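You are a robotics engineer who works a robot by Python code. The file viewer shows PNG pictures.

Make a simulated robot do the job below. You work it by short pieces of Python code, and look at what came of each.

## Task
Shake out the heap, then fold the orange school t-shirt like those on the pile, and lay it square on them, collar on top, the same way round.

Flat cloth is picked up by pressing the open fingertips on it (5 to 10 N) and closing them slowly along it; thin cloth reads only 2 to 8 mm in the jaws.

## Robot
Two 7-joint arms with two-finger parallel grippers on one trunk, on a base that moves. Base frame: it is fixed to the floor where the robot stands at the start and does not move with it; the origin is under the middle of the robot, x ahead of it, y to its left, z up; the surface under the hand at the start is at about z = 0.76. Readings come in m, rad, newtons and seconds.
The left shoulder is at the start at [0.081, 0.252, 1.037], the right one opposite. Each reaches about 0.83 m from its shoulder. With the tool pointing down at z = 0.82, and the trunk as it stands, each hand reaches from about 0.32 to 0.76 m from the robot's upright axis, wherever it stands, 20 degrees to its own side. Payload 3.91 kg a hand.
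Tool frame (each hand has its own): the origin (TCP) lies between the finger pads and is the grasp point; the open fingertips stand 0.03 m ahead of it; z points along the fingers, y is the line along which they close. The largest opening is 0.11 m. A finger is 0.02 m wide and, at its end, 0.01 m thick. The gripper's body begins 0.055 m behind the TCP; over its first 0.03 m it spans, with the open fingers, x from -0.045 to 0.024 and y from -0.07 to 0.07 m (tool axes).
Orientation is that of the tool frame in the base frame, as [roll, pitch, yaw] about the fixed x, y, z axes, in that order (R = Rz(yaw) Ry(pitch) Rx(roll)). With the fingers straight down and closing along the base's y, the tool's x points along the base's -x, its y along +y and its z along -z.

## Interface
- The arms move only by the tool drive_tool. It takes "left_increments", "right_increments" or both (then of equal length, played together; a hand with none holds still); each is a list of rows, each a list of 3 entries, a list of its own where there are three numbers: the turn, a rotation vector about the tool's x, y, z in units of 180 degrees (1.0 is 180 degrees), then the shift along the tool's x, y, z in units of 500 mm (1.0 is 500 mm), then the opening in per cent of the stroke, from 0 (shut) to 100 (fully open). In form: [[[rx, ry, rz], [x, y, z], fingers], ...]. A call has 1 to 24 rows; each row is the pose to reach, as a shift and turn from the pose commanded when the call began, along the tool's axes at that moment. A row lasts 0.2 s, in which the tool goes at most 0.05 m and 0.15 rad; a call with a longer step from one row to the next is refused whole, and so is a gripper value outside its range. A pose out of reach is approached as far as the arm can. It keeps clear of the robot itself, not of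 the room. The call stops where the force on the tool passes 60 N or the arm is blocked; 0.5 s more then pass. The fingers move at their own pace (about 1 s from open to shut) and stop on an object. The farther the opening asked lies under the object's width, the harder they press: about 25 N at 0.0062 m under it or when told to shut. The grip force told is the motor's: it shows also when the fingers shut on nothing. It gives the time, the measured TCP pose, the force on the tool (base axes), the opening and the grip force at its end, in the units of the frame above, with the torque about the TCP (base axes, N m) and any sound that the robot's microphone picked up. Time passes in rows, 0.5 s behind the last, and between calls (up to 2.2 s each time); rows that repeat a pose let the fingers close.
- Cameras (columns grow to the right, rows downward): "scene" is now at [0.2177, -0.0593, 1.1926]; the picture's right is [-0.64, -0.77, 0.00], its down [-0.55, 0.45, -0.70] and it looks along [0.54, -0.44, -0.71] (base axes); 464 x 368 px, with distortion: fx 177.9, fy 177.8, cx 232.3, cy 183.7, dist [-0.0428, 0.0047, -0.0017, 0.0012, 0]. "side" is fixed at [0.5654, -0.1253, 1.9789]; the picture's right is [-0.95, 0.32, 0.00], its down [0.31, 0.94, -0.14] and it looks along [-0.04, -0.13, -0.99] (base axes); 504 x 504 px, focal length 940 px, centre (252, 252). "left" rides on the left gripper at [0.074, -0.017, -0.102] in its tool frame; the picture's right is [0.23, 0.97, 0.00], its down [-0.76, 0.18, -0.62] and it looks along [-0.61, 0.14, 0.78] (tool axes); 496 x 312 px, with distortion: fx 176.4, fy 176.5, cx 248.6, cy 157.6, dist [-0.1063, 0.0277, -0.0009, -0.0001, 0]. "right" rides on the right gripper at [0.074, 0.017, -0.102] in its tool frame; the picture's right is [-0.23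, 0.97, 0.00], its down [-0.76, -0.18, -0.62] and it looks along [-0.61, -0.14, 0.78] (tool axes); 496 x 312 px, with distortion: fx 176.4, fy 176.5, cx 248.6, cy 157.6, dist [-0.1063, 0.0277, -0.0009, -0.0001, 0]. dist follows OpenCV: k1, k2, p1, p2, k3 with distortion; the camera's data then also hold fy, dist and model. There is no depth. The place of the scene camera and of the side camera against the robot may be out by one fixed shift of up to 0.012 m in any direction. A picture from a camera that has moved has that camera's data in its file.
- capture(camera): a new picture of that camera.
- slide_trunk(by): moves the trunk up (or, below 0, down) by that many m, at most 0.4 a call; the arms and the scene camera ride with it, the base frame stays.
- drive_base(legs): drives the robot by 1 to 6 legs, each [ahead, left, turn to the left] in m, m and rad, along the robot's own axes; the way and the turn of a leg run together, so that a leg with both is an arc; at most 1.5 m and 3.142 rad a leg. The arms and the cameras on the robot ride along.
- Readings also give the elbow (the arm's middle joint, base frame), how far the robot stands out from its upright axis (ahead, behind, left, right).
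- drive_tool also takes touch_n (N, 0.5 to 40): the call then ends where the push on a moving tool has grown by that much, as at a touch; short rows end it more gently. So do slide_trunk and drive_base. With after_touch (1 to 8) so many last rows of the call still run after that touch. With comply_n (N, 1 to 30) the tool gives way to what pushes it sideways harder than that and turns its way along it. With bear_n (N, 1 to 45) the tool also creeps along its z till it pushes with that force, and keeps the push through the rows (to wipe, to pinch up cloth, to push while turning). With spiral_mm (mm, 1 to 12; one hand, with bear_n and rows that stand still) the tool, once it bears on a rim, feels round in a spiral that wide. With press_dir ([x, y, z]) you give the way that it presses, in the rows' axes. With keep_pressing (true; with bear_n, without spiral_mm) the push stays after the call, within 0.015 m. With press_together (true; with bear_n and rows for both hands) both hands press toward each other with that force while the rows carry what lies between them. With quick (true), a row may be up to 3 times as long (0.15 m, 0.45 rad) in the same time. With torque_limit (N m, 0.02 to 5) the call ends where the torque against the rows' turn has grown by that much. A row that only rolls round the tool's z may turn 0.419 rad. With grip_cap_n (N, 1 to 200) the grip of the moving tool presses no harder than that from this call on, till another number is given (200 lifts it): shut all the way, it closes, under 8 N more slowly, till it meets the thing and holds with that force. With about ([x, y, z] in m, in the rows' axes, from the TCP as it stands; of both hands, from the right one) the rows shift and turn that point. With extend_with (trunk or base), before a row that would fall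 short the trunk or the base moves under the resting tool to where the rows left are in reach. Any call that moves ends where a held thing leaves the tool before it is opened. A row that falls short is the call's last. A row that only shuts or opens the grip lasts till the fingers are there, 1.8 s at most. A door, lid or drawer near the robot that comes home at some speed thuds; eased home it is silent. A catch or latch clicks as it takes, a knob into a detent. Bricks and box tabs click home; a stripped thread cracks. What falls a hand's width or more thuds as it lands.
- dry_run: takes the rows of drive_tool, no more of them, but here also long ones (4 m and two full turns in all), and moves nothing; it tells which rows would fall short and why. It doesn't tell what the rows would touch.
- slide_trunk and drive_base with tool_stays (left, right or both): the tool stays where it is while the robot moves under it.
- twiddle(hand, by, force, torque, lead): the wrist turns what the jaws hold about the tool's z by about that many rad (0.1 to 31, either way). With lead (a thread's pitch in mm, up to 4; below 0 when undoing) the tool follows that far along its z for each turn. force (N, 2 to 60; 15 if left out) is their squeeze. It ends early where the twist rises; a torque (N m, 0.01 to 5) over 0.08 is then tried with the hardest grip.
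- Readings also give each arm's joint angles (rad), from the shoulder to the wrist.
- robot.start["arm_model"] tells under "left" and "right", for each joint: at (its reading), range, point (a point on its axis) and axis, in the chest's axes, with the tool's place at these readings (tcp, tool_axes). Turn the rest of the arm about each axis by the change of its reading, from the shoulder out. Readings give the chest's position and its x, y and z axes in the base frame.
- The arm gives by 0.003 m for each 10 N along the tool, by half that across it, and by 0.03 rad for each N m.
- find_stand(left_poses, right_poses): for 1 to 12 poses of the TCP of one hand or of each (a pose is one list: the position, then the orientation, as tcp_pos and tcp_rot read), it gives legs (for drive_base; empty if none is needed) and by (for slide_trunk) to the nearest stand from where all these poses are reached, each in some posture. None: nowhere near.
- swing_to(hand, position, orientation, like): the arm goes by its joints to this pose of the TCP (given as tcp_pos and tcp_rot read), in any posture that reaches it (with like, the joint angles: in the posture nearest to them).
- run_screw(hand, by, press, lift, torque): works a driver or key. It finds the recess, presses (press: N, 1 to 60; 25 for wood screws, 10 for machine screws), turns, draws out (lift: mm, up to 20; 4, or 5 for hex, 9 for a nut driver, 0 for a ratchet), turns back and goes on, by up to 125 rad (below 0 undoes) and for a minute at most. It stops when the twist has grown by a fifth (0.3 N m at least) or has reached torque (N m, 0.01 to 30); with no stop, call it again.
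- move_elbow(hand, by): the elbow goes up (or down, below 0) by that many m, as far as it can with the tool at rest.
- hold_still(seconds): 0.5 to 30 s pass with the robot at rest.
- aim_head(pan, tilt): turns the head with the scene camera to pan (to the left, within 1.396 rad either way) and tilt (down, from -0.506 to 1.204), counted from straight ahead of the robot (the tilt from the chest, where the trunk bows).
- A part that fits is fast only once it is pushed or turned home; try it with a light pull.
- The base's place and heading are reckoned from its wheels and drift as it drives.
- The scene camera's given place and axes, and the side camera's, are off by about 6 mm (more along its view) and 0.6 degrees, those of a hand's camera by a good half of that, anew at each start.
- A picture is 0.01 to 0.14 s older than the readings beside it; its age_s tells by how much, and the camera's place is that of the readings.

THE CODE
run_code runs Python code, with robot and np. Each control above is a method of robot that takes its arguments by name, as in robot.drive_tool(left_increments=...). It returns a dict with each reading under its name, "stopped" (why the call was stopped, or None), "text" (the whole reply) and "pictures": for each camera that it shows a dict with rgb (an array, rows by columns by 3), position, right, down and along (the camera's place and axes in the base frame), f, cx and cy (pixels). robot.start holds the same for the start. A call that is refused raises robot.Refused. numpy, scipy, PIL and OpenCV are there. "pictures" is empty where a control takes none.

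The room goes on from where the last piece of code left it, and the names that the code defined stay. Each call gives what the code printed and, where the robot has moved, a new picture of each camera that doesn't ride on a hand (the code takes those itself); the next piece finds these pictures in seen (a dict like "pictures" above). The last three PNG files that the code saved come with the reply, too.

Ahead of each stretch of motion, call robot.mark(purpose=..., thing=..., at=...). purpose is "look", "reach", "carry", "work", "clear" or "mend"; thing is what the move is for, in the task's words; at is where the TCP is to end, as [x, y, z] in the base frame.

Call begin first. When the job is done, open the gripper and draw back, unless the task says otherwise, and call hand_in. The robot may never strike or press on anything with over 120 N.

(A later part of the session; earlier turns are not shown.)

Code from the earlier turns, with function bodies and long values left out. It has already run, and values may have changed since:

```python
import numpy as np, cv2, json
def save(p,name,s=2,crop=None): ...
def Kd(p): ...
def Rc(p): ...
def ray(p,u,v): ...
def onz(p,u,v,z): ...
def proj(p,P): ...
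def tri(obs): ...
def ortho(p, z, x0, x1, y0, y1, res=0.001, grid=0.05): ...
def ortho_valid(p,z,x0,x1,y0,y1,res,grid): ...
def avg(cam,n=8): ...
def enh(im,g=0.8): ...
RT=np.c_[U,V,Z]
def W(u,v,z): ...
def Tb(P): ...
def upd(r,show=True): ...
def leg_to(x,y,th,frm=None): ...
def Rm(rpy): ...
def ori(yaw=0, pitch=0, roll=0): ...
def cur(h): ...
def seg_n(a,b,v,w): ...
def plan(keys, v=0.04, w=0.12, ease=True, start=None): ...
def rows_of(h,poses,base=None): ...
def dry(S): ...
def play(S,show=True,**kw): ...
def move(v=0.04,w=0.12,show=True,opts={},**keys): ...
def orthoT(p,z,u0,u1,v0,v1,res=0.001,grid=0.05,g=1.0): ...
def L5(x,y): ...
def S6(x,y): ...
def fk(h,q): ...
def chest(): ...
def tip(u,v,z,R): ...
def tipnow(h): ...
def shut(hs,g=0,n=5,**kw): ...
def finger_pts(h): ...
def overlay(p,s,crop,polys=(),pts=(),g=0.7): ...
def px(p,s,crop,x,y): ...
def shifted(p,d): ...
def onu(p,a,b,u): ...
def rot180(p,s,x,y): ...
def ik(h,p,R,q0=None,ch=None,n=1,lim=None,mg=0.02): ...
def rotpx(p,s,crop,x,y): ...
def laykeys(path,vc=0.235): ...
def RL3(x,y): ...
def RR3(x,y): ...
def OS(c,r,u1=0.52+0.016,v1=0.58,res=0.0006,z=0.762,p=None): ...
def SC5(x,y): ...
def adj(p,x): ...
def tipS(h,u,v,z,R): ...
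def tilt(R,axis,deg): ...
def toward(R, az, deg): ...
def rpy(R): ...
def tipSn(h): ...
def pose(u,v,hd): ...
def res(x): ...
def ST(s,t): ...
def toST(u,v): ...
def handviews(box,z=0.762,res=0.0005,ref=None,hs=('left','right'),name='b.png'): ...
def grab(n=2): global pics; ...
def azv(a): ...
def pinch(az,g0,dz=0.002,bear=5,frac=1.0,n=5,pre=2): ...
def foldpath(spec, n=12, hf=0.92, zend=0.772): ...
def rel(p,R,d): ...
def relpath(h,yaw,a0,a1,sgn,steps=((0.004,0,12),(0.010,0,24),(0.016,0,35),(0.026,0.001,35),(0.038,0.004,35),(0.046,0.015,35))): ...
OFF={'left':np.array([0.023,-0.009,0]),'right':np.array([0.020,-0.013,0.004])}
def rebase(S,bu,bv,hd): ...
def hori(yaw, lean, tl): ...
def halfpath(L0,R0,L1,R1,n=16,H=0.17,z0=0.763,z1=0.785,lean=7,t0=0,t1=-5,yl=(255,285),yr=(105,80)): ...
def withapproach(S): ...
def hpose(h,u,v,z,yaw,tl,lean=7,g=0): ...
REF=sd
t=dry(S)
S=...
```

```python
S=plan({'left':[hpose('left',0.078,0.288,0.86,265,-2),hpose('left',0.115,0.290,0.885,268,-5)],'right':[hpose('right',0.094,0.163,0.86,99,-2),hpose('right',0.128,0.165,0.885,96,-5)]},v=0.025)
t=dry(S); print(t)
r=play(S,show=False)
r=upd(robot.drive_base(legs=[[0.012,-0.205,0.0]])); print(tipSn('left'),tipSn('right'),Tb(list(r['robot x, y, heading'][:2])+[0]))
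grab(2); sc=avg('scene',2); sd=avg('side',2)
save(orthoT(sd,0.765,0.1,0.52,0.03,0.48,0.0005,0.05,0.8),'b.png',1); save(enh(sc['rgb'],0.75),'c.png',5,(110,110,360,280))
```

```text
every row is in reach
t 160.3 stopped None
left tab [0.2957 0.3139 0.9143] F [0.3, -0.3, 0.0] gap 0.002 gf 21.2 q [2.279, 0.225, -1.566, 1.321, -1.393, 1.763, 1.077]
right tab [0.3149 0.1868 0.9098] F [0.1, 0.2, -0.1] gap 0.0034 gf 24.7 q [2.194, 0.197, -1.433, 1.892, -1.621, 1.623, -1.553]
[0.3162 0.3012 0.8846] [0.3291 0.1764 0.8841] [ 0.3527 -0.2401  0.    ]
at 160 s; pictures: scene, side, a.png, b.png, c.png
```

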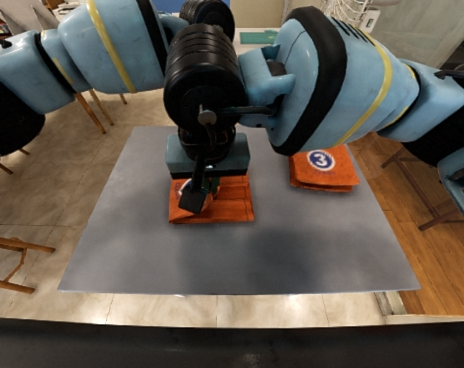

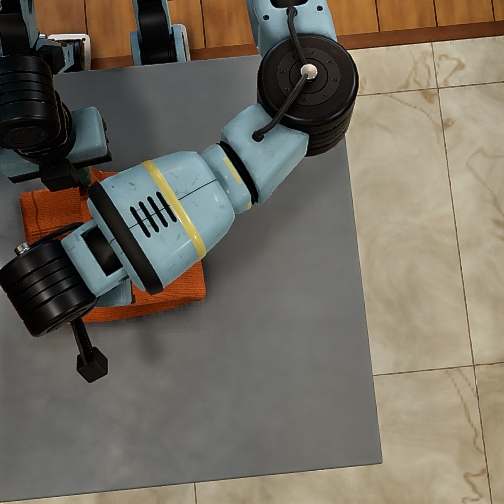

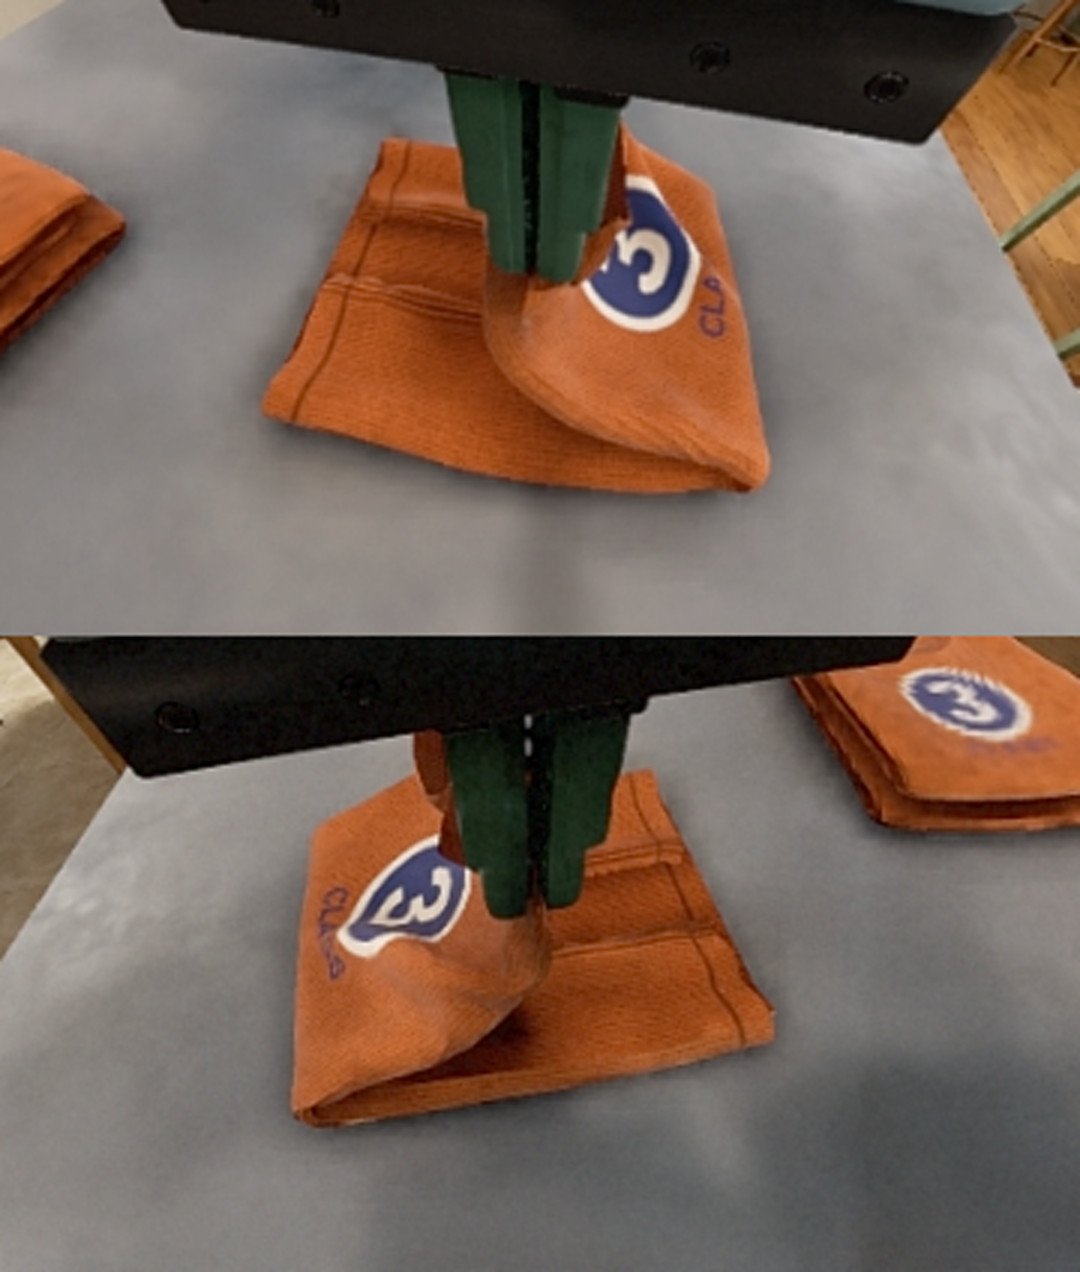

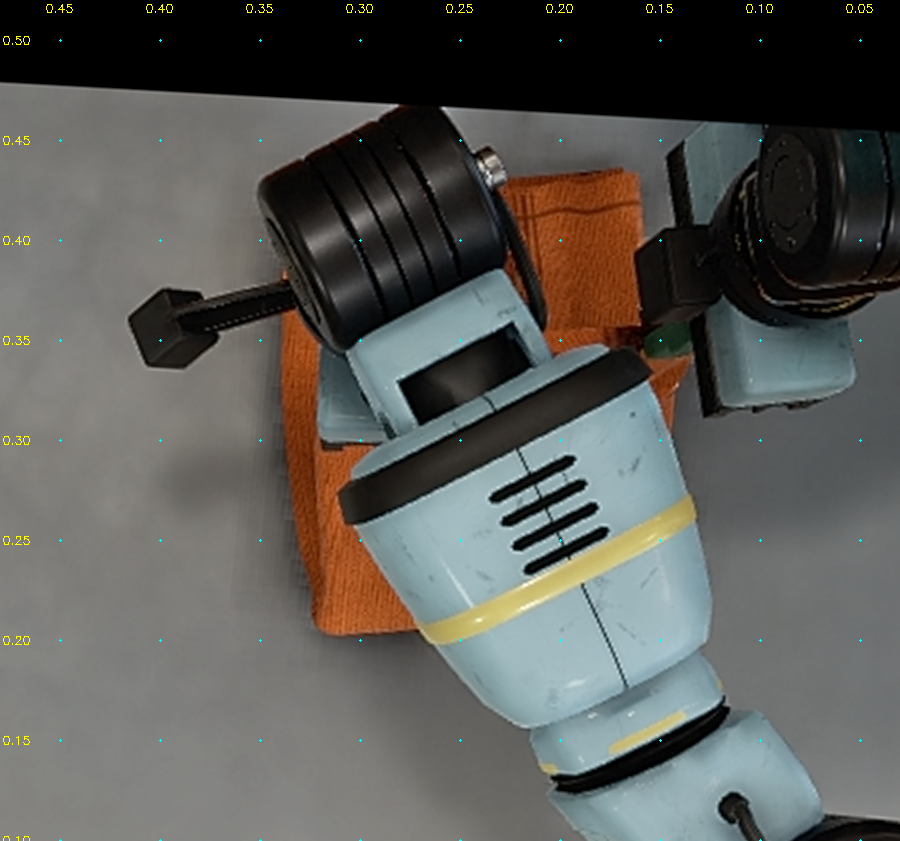

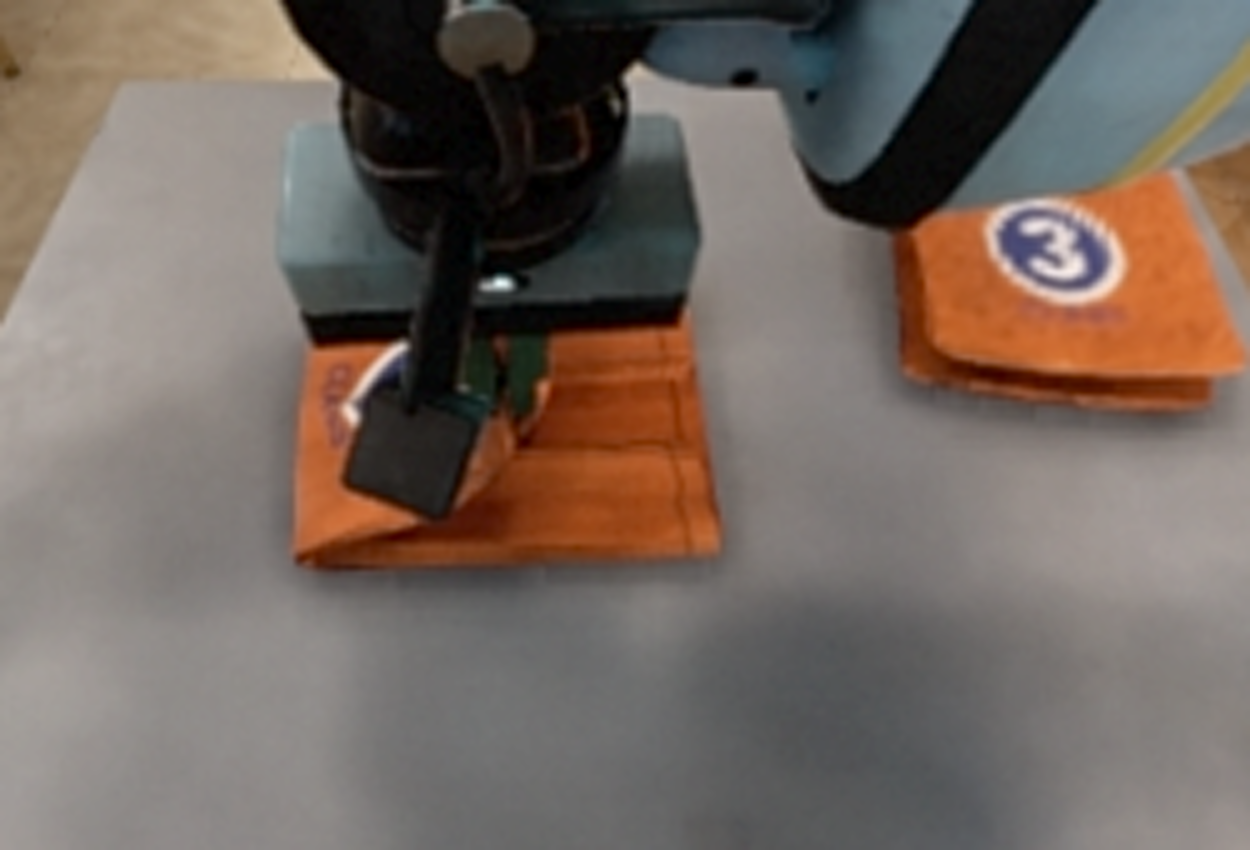

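```python
handviews({'left':(0.18,0.48,0.12,0.37),'right':(0.18,0.48,0.12,0.37)},z=0.765,res=0.0005,ref=REF,name='c.png')
S=plan({'left':[hpose('left',0.372,0.307,0.85,272,-9),hpose('left',0.402,0.310,0.81,274,-12),hpose('left',0.408,0.311,0.79,275,-14)],'right':[hpose('right',0.375,0.181,0.85,92,-9),hpose('right',0.397,0.184,0.81,90,-12),hpose('right',0.402,0.185,0.79,88,-14)]},v=0.02)
t=dry(S); print(t)
if 'short' not in t:
    r=play(S); grab(2); sc=avg('scene',2); sd=avg('side',2)
    save(orthoT(sd,0.77,0.1,0.52,0.03,0.48,0.0005,0.05,0.8),'b.png',1)
```

```text
every row is in reach
t 162.6 stopped None
left tab [0.3917 0.3233 0.8191] F [0.0, -0.4, 0.3] gap 0.002 gf 21.3 q [2.149, -0.19, -1.712, 0.852, -1.506, 1.731, 1.138]
right tab [0.3921 0.1956 0.8154] F [0.0, 0.3, 0.6] gap 0.0034 gf 24.9 q [1.96, 0.529, -1.496, 2.103, -1.85, 1.393, -1.524]
at 163 s; pictures: scene, side, c.png, a.png, b.png
```

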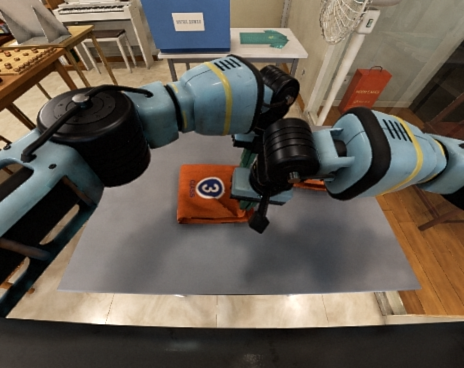

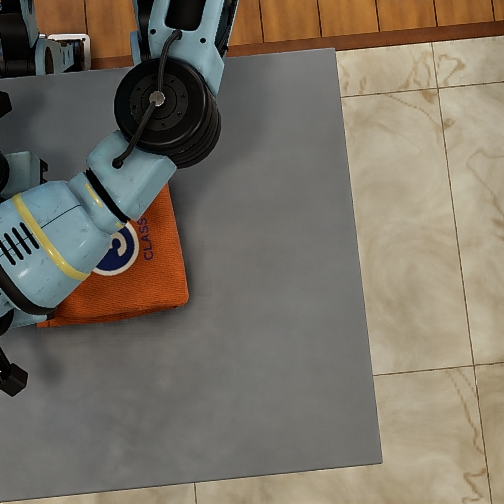

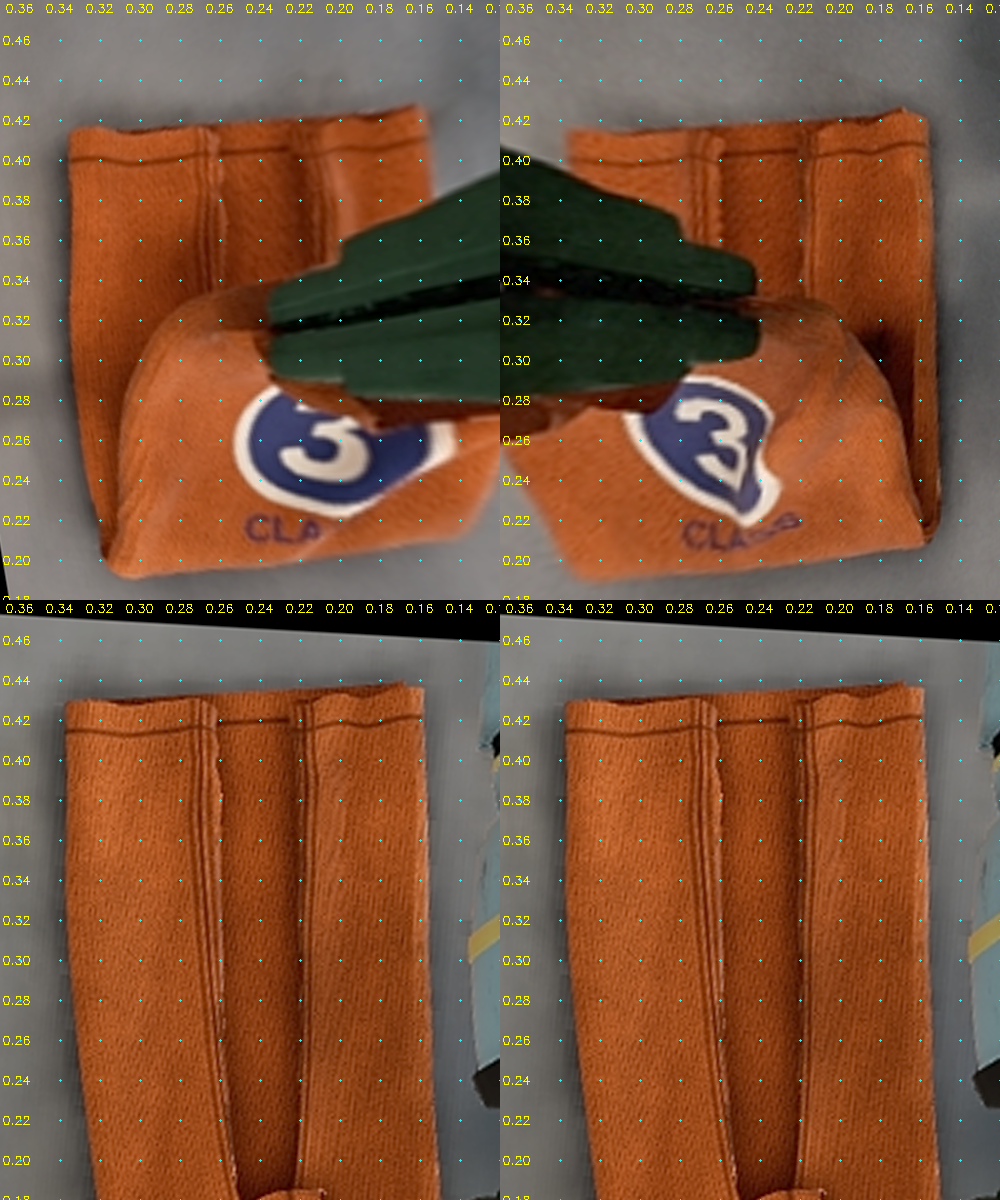

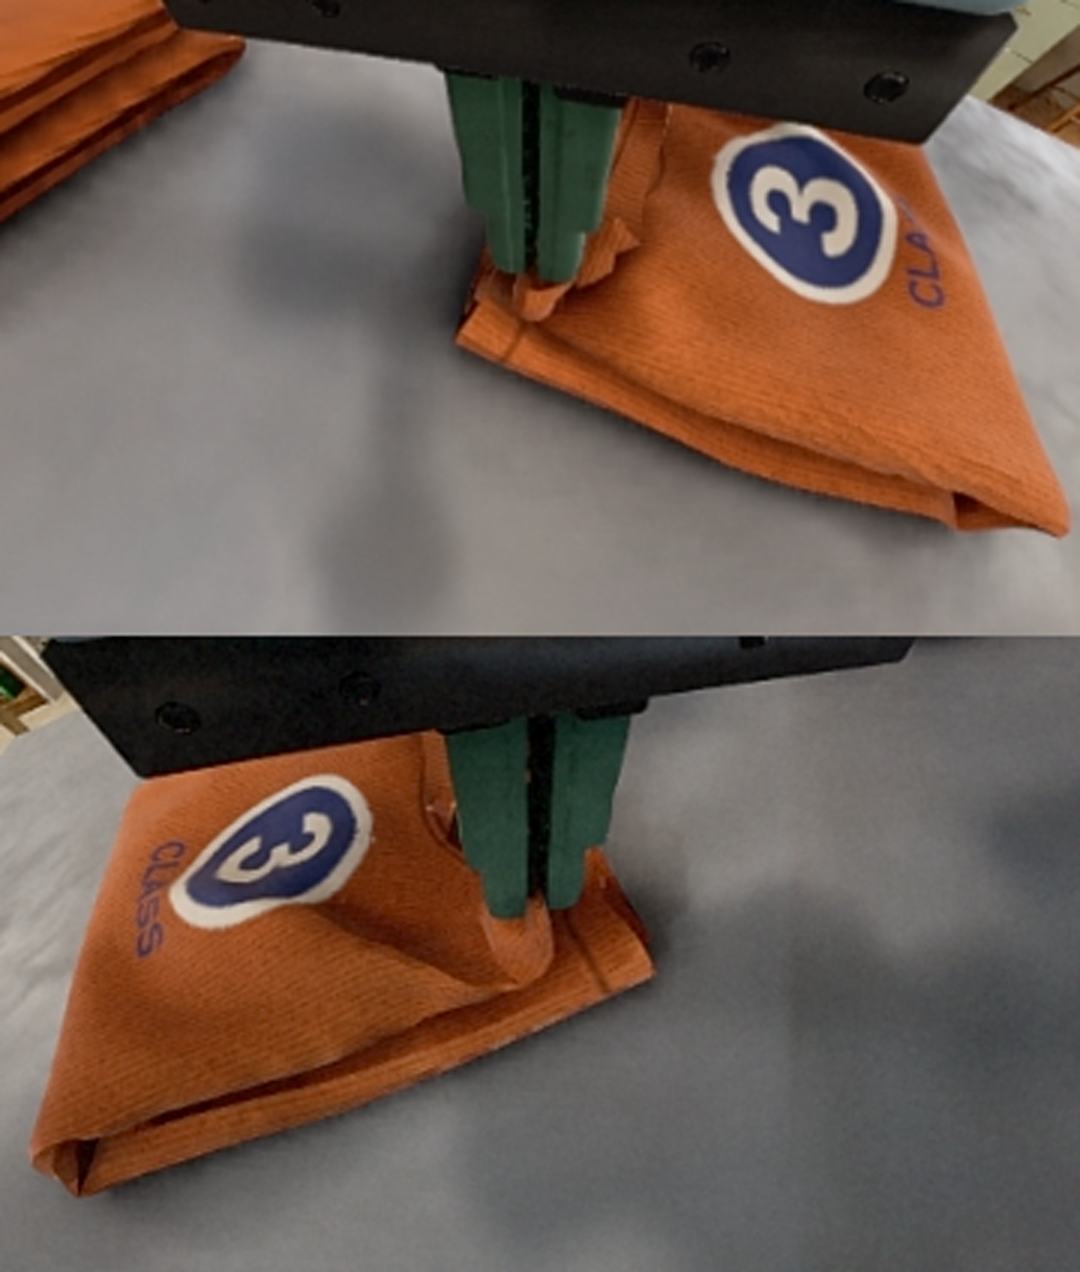

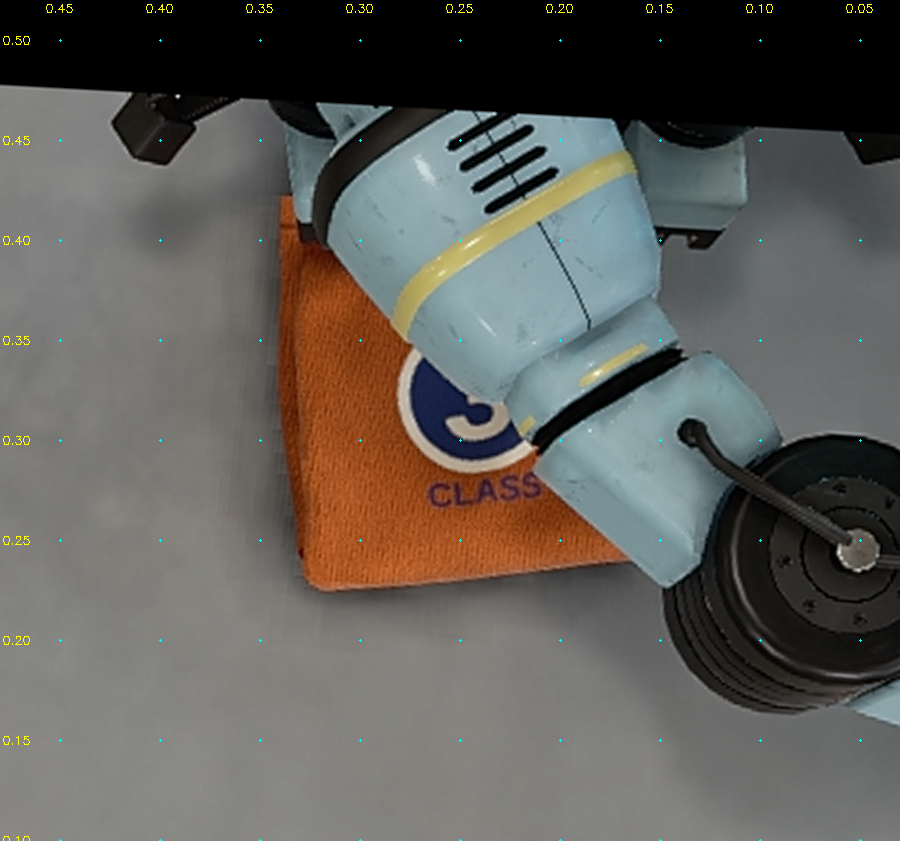

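```python
OFF={'left':np.array([0.033,-0.008,0]),'right':np.array([0.027,-0.013,0.004])}
a=tipSn('left'); b=tipSn('right'); print(a,b)
steps=[(0.001,0.786,8,-13),(0.006,0.784,18,-11),(0.013,0.782,30,-8),(0.024,0.782,35,-5),(0.036,0.782,35,-2),(0.048,0.784,35,1),(0.056,0.792,35,3),(0.056,0.81,35,3),(0.05,0.83,35,3)]
S={'left':[hpose('left',a[0]+d,a[1]+0.05*d,z,275,tl,g=g) for d,z,g,tl in steps],'right':[hpose('right',b[0]+d,b[1]+0.05*d,z,90,tl,g=g) for d,z,g,tl in steps]}
t=dry(S); print(t)
if 'short' not in t:
    robot.mark(purpose='clear',thing='collar end of the t-shirt',at=list(S['left'][-1][0]))
    r=play(S); grab(3); sc=avg('scene',2); sd=avg('side',2)
    save(enh(sc['rgb'],0.75),'c.png',6,(150,130,330,250))
    save(np.hstack([orthoT(shifted(pics[h],RT@OFF[h]),0.775,0.2,0.5,0.12,0.38,0.0004,0.02,0.8) for h in pics]),'b.png',1)
```

```text
[0.4175 0.3117 0.7902] [0.4119 0.1863 0.7905]
every row is in reach
t 167.9 stopped None
left tab [0.4334 0.3264 0.8595] F [0.6, 0.1, 0.1] gap 0.0387 gf 0.1 q [2.164, -0.141, -1.56, 0.897, -1.436, 1.604, 1.122]
right tab [0.4342 0.1979 0.8549] F [0.5, 0.4, 0.0] gap 0.0383 gf 0.1 q [2.124, 0.49, -1.529, 2.082, -1.703, 1.66, -1.553]
at 168 s; pictures: scene, side, a.png, c.png, b.png
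```

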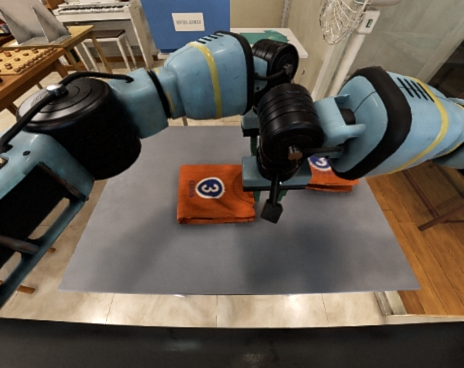

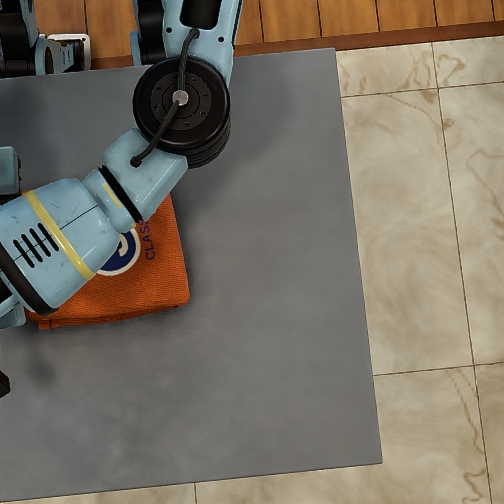

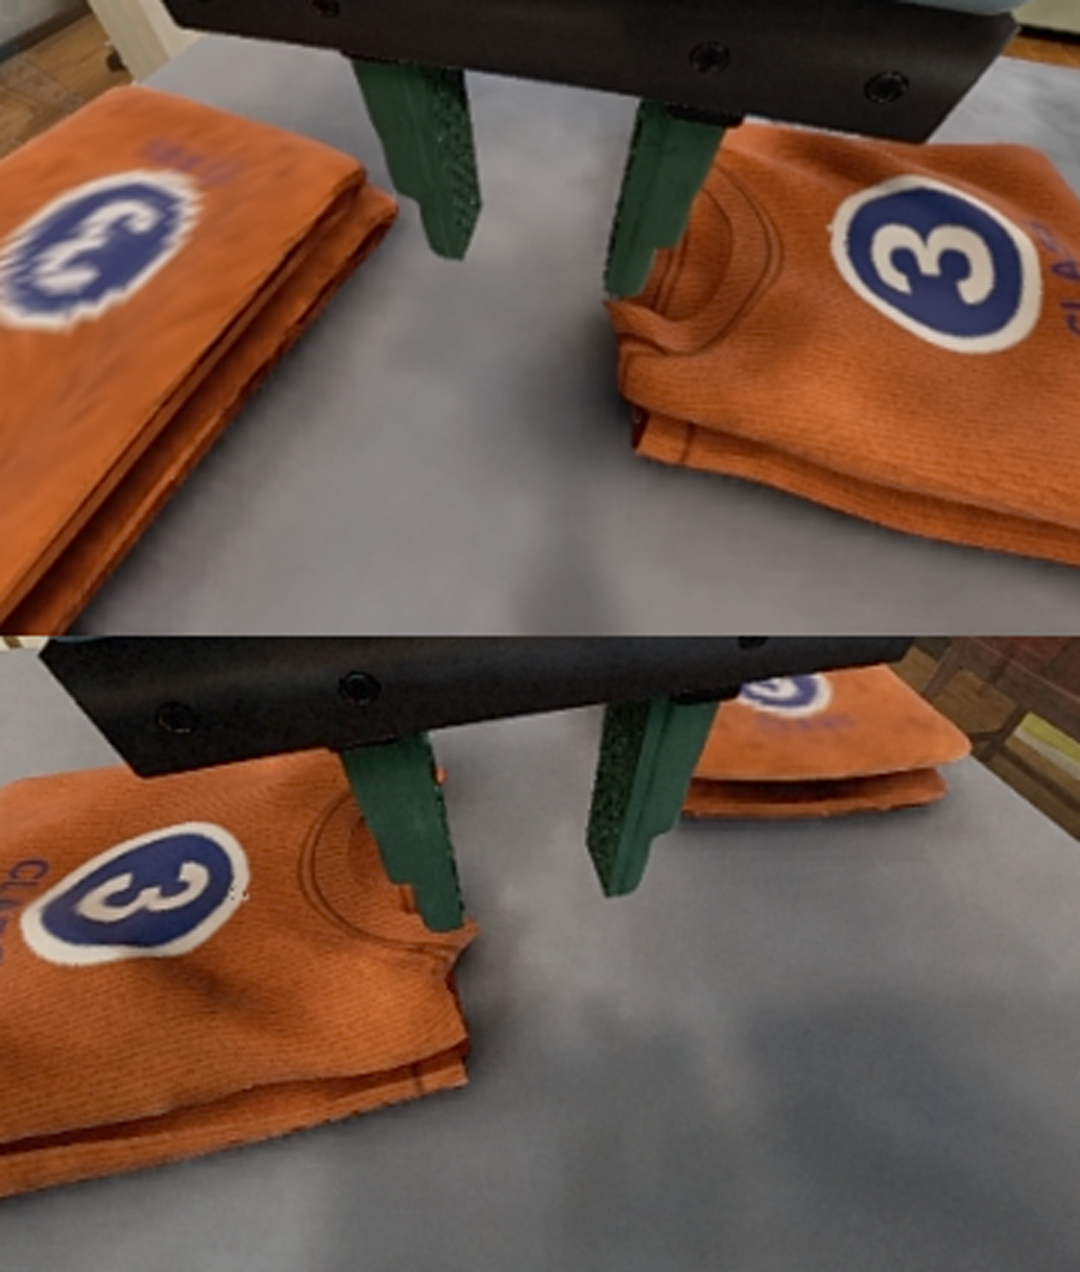

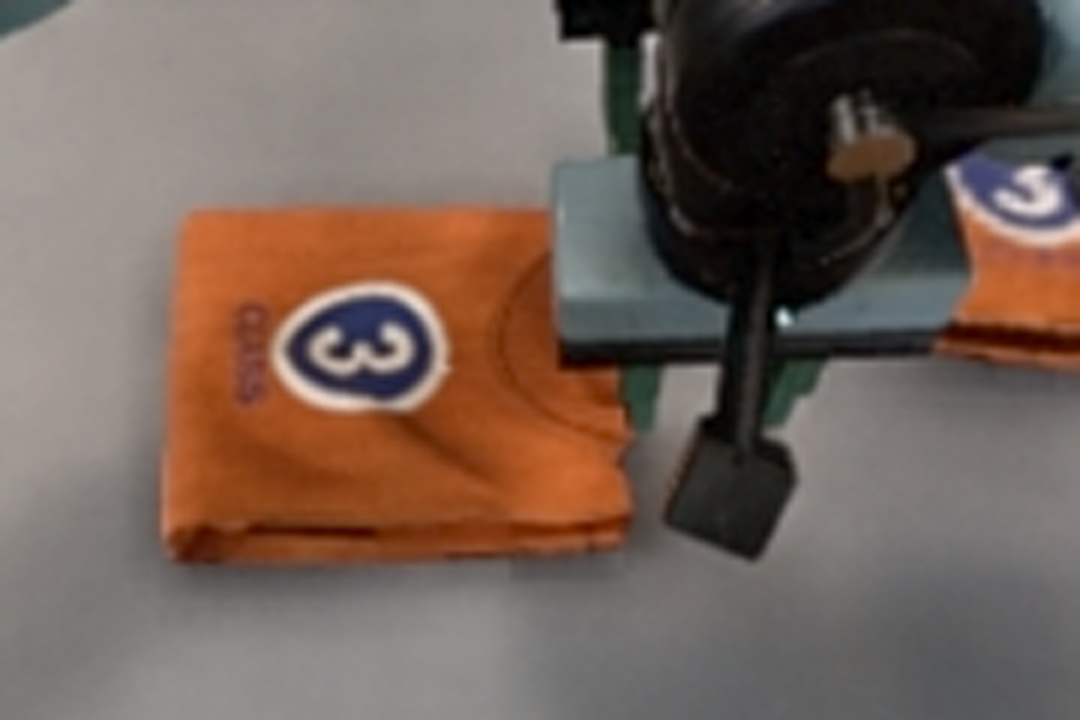

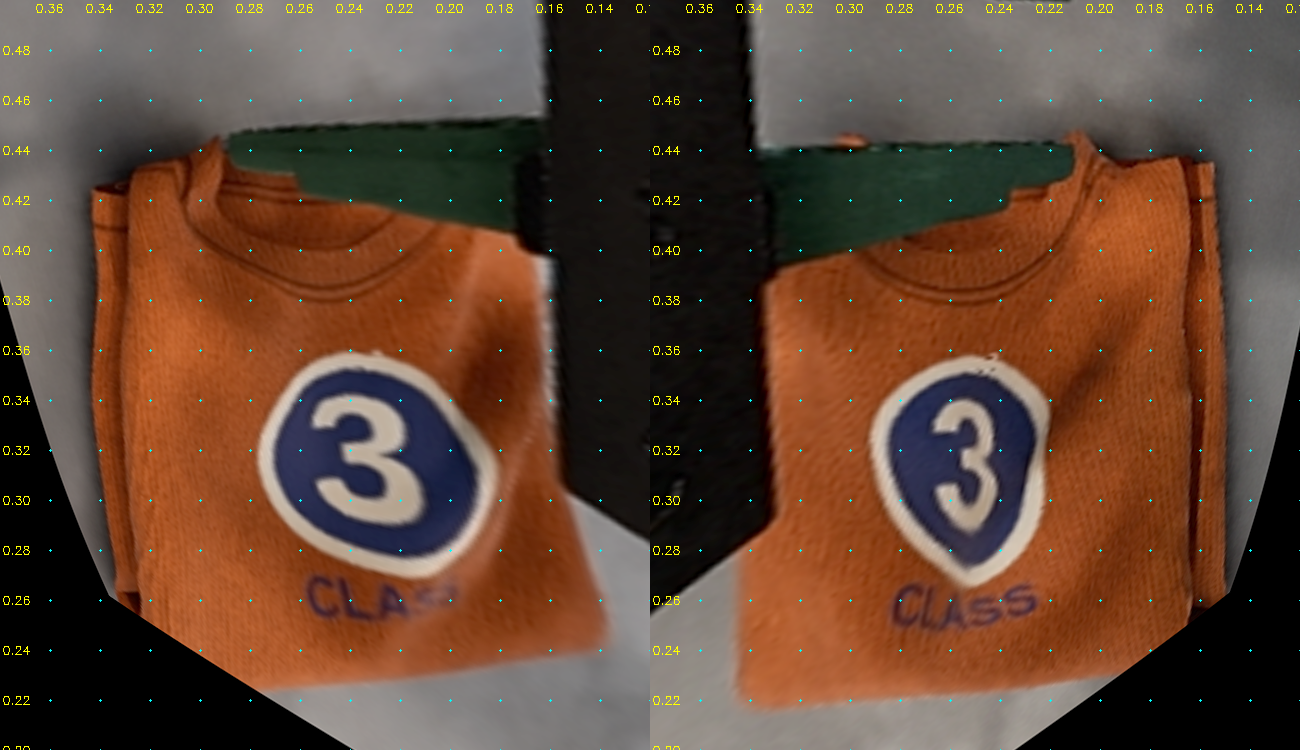

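```python
PACK=dict(pics=pics,sc=sc,sd=sd)
def cpose(h,c,az,half,z,dyaw,tl,lean=7,g=0,ds=0.0):
    # packet frame: c centre of hold line, az axis azimuth toward the collar; left hand on its left
    a=np.radians(az); e=np.array([np.cos(a),np.sin(a)]); n=np.array([-e[1],e[0]]); sg=1 if h=='left' else -1
    q=np.array(c)+n*half*sg+e*ds
    R=toward(toward(ori(az+dyaw),az+90,-sg*lean),az,tl)
    return (tipS(h,q[0],q[1],z,R),R,g)
for dyR,lean in ((86,7),(60,7),(50,7),(270,7),(270,11)):
    for b in [(0.645,-0.22,90),(0.66,-0.22,95)]:
        S={'left':[cpose('left',(0.62,0.27),87,0.069,0.98,270,-5,lean),cpose('left',(0.645,0.42),87,0.069,0.81,270,-5,lean),cpose('left',(0.647,0.465),87,0.069,0.815,270,8,lean)],
           'right':[cpose('right',(0.62,0.27),87,0.069,0.98,dyR,-5,lean),cpose('right',(0.645,0.42),87,0.069,0.81,dyR,-5,lean),cpose('right',(0.647,0.465),87,0.069,0.815,dyR,8,lean)]}
        S=rebase(S,*b)
        print(dyR,lean,b,[ik('right',p,R,q0=[2.1,0.3,-1.5,1.2,-1.5,1.6,-2.5 if dyR<200 else 0])[0] for p,R,g in S['right']],[ik('left',p,R,q0=[2.1,0.3,-1.5,1.2,-1.5,1.6,2])[0] for p,R,g in S['left']])
        if dyR<200: print('   ',dry(S)[:400])
```

```text
86 7 (0.645, -0.22, 90) [np.float64(0.0405), np.float64(0.108), np.float64(0.0895)] [np.float64(0.0), np.float64(0.0), np.float64(0.0)]
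    right hand would fall short: row 1, 2, 3 (row 1: joint 7 at its end (1 is at the shoulder); short by 0.023 m and 0.192 rad; the last pose is in reach with the trunk moved by -0.15 m; with extend_with the robot looks for a place from which the rows are in reach)
86 7 (0.66, -0.22, 95) [np.float64(0.0278), np.float64(0.0989), np.float64(0.0815)] [np.float64(0.0), np.float64(0.0), np.float64(0.0)]
    right hand would fall short: row 1, 2, 3 (row 1: joint 7 at its end (1 is at the shoulder); short by 0.016 m and 0.122 rad; the last pose is in reach with the trunk moved by -0.2 m; with extend_with the robot looks for a place from which the rows are in reach)
60 7 (0.645, -0.22, 90) [np.float64(0.0), np.float64(0.0527), np.float64(0.0463)] [np.float64(0.0), np.float64(0.0), np.float64(0.0)]
    right hand would fall short: row 2, 3 (row 2: joint 7 at its end (1 is at the shoulder); short by 0.133 m and 0.0 rad; the last pose is in reach with the trunk moved by -0.15 m; with extend_with the robot looks for a place from which the rows are in reach)
60 7 (0.66, -0.22, 95) [np.float64(0.0), np.float64(0.0415), np.float64(0.036)] [np.float64(0.0), np.float64(0.0), np.float64(0.0)]
    right hand would fall short: row 2, 3 (row 2: joint 7 at its end (1 is at the shoulder); short by 0.103 m and 0.0 rad; the last pose is in reach with the trunk moved by -0.2 m; with extend_with the robot looks for a place from which the rows are in reach)
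50 7 (0.645, -0.22, 90) [np.float64(0.0), np.float64(0.0301), np.float64(0.0265)] [np.float64(0.0), np.float64(0.0), np.float64(0.0)]
    right hand would fall short: row 2, 3 (row 2: joint 7 at its end (1 is at the shoulder); short by 0.067 m and 0.0 rad; the last pose is in reach with the trunk moved by -0.15 m; with extend_with the robot looks for a place from which the rows are in reach)
50 7 (0.66, -0.22, 95) [np.float64(0.0), np.float64(0.0183), np.float64(0.0154)] [np.float64(0.0), np.float64(0.0), np.float64(0.0)]
    right hand would fall short: row 2, 3 (row 2: joint 7 at its end (1 is at the shoulder); short by 0.036 m and 0.0 rad; the last pose is in reach with the trunk moved by -0.2 m; with extend_with the robot looks for a place from which the rows are in reach)
270 7 (0.645, -0.22, 90) [np.float64(0.0), np.float64(0.0), np.float64(0.0)] [np.float64(0.0), np.float64(0.0), np.float64(0.0)]
270 7 (0.66, -0.22, 95) [np.float64(0.0), np.float64(0.0), np.float64(0.0)] [np.float64(0.0), np.float64(0.0), np.float64(0.0)]
270 11 (0.645, -0.22, 90) [np.float64(0.0), np.float64(0.0), np.float64(0.0)] [np.float64(0.0), np.float64(0.0), np.float64(0.0)]
270 11 (0.66, -0.22, 95) [np.float64(0.0), np.float64(0.0), np.float64(0.0)] [np.float64(0.0), np.float64(0.0), np.float64(0.0)]
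at 168 s; pictures: scene, side
```

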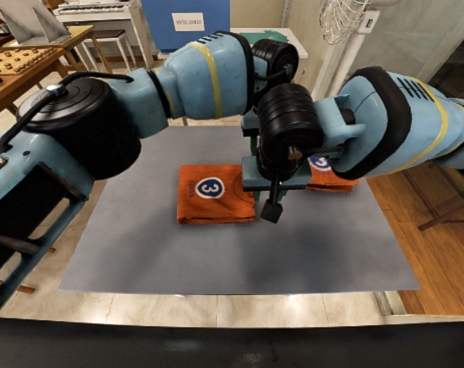

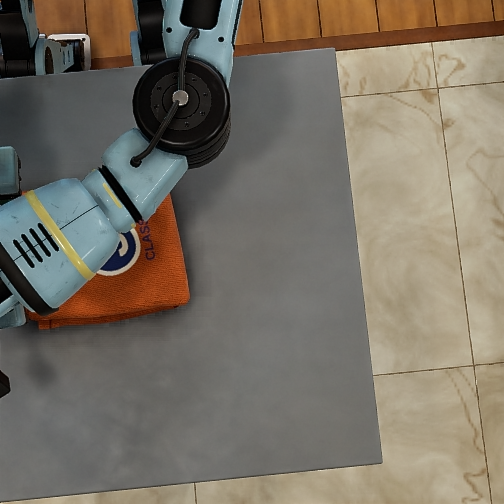

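```python
def hp(h,u,v,z,yaw,tl,lean,g): return hpose(h,u,v,z,yaw,tl,lean=lean,g=g)
for lnL,lnR in ((6,8),(7,11),(7,14)):
    K={'left':[hp('left',0.455,0.32,0.835,275,0,7,38),hp('left',0.44,0.32,0.835,275,-4,7,40),hp('left',0.425,0.318,0.825,274,-9,lnL,42),hp('left',0.417,0.316,0.80,274,-12,lnL,42)],
       'right':[hp('right',0.455,0.145,0.84,45,0,6,38),hp('right',0.445,0.135,0.84,-15,-4,8,40),hp('right',0.43,0.16,0.825,-70,-9,lnR,42),hp('right',0.423,0.177,0.80,-86,-12,lnR,42)]}
    S=plan(K,w=0.14); print(lnL,lnR,len(S['left']),dry(S))
    K2={'left':K['left']+[hp('left',0.417,0.316,0.765,274,-12,lnL,42),hp('left',0.394,0.315,0.768,274,-12,lnL,0)],'right':K['right']+[hp('right',0.423,0.177,0.765,-86,-12,lnR,42),hp('right',0.40,0.176,0.768,-86,-12,lnR,0)]}
    for az,c,z,tl in ((15,(0.40,0.245),0.87,-5),(45,(0.41,0.24),0.95,0),(87,(0.42,0.22),0.98,0)):
        K2['left'].append(cpose('left',c,az,0.069,z,270,tl,lnL)); K2['right'].append(cpose('right',c,az,0.069,z,270,tl,lnR))
    print('    ',dry(plan(K2,w=0.14)))
```

```text
6 8 24 every row is in reach
     every row is in reach
7 11 24 every row is in reach
     every row is in reach
7 14 24 every row is in reach
     every row is in reach
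at 168 s; pictures: scene, side
```

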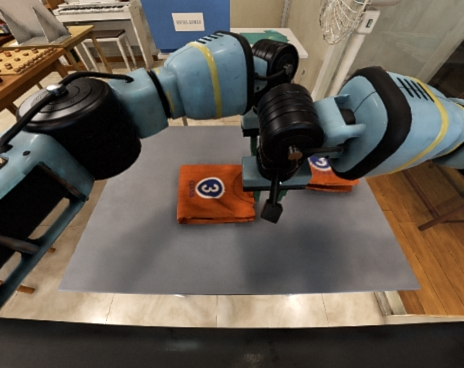

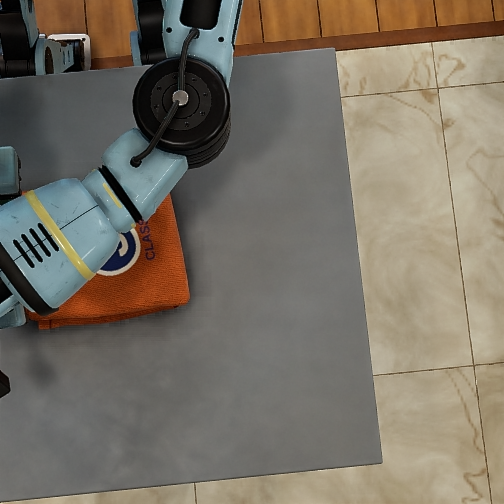

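```python
lnL,lnR=7,10
K={'left':[hp('left',0.455,0.32,0.835,275,0,7,38),hp('left',0.44,0.32,0.835,275,-4,7,40),hp('left',0.425,0.318,0.825,274,-9,lnL,42),hp('left',0.417,0.316,0.80,274,-12,lnL,42)],
   'right':[hp('right',0.455,0.145,0.84,45,0,6,38),hp('right',0.445,0.135,0.84,-15,-4,8,40),hp('right',0.43,0.16,0.825,-70,-9,lnR,42),hp('right',0.423,0.177,0.80,-86,-12,lnR,42)]}
robot.mark(purpose='reach',thing='folded t-shirt, at its collar corners',at=list(hp('left',0.417,0.316,0.765,274,-12,lnL,42)[0]))
r=play(plan(K,w=0.14)); grab(3)
def ov(h,z,box,res=0.0003):
    im=orthoT(shifted(pics[h],RT@OFF[h]),z,*box,res,0.02,0.8)
    for q in finger_pts(h)[::2]:
        t=Tb(np.array(q))+OFF[h]; cv2.polylines(im,[np.c_[(box[3]-t[:,1])/res,(box[1]-t[:,0])/res].round().astype(np.int32)],True,(0,255,255),1)
    return im
save(np.vstack([np.hstack([ov('left',z,(0.34,0.49,0.24,0.39)),ov('right',z,(0.34,0.49,0.11,0.26))]) for z in (0.764,0.776)]),'b.png',1)
```

```text
t 173.2 stopped None
left tab [0.3894 0.3281 0.8288] F [0.2, -0.4, 0.1] gap 0.0446 gf 0.0 q [2.161, -0.162, -1.682, 0.871, -1.499, 1.723, 1.11]
right tab [0.4012 0.1849 0.8249] F [0.0, 0.2, 0.0] gap 0.0445 gf 0.0 q [1.847, 0.524, -1.354, 2.18, -1.943, 1.567, 1.543]
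at 173 s; pictures: scene, side, a.png, b.png
```

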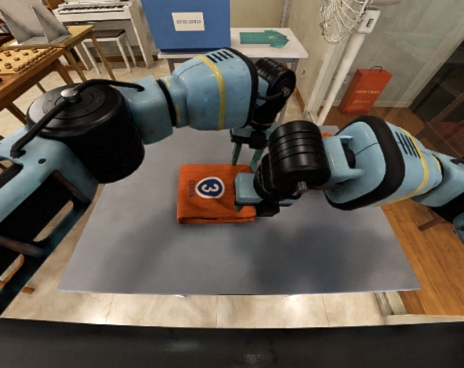

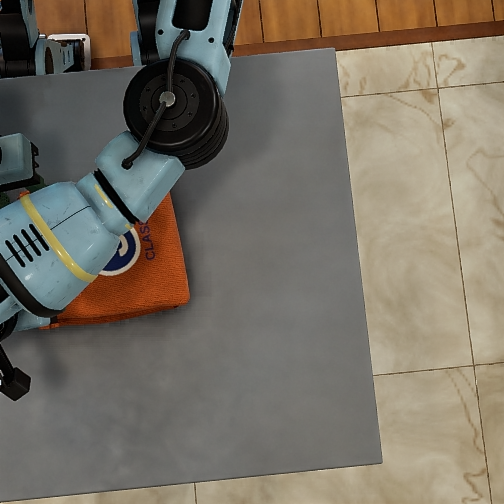

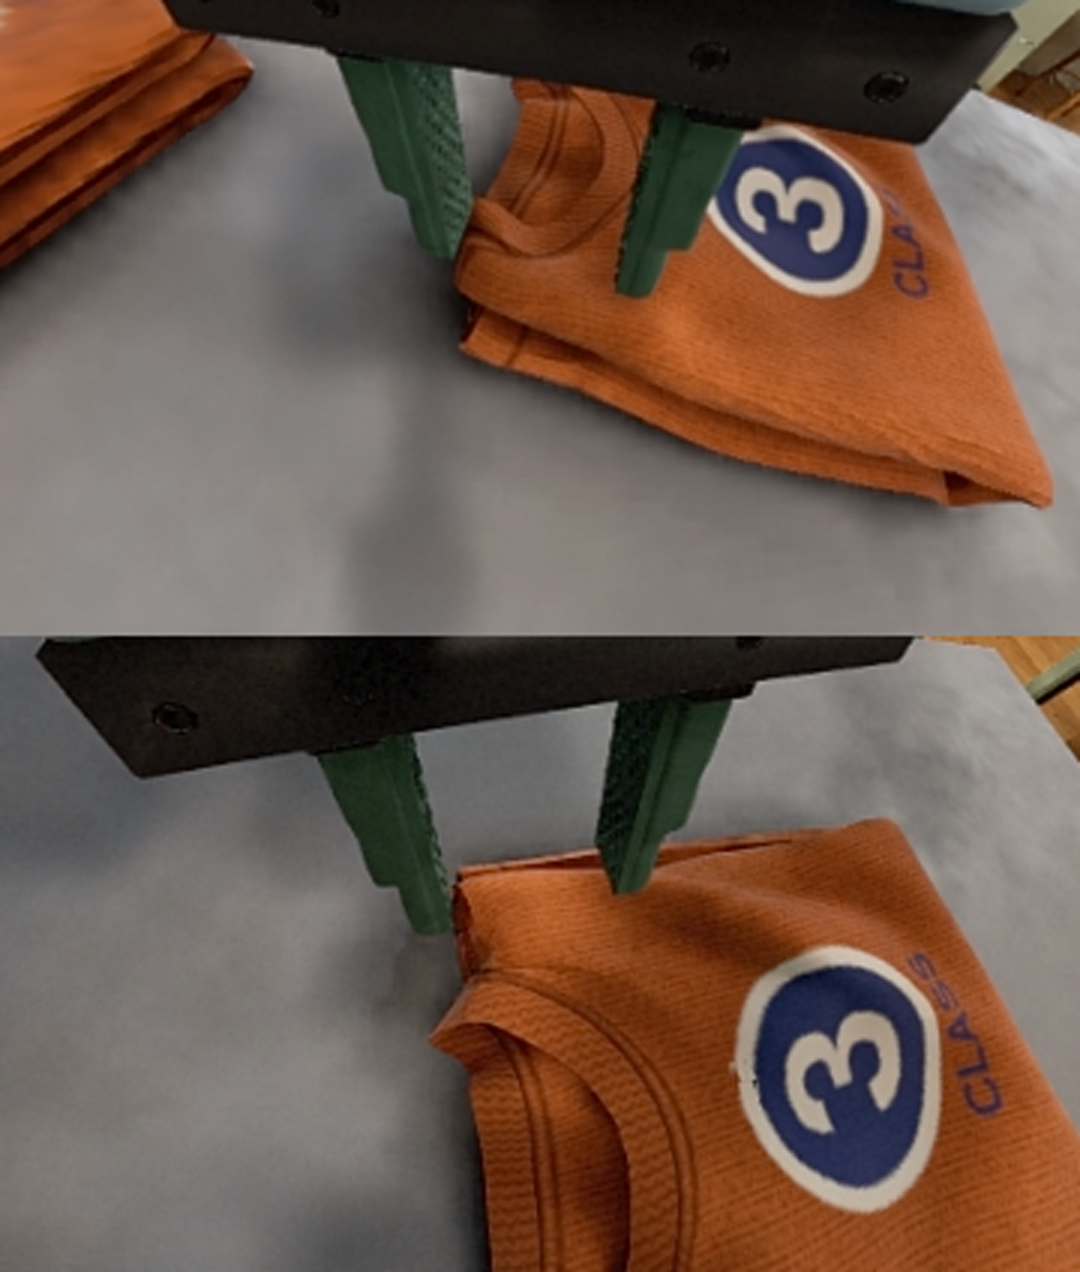

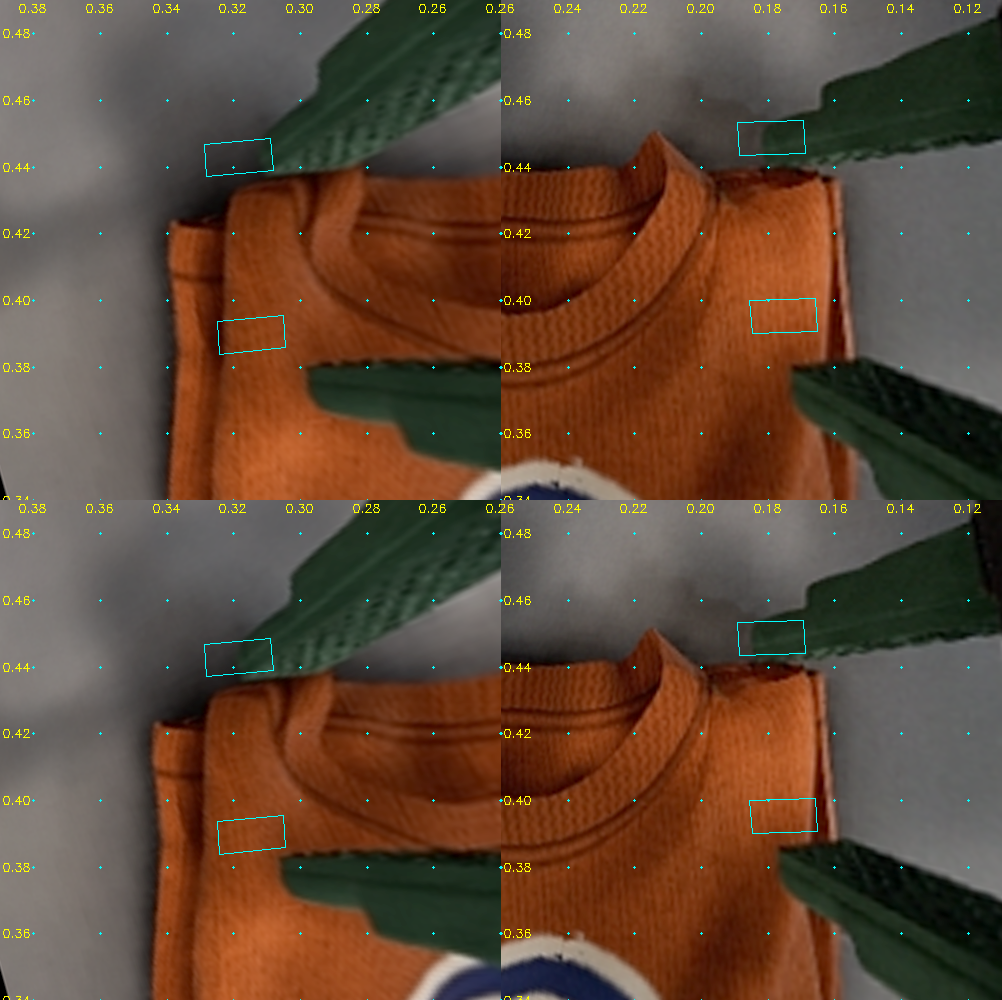

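```python
r=move(left=[hp('left',0.4165,0.316,0.773,274,-12,lnL,44)],right=[hp('right',0.423,0.179,0.773,-86,-12,lnR,44)],v=0.01,show=False)
r=pinch({'left':184,'right':184},44,dz=0.003,bear=7,pre=6,n=7); print(tipSn('left'),tipSn('right')); grab()
```

```text
t 177.3 stopped None
left tab [0.3673 0.3242 0.7964] F [1.9, -0.8, 6.5] gap 0.0083 gf 20.0 q [2.115, -0.093, -1.714, 0.962, -1.527, 1.682, 1.129]
right tab [0.3788 0.1862 0.7929] F [1.0, 1.3, 9.6] gap 0.0081 gf 25.0 q [1.787, 0.463, -1.4, 2.122, -2.042, 1.532, 1.55]
[0.3938 0.3125 0.7673] [0.3994 0.1785 0.7681]
at 177 s; pictures: scene, side, a.png
```

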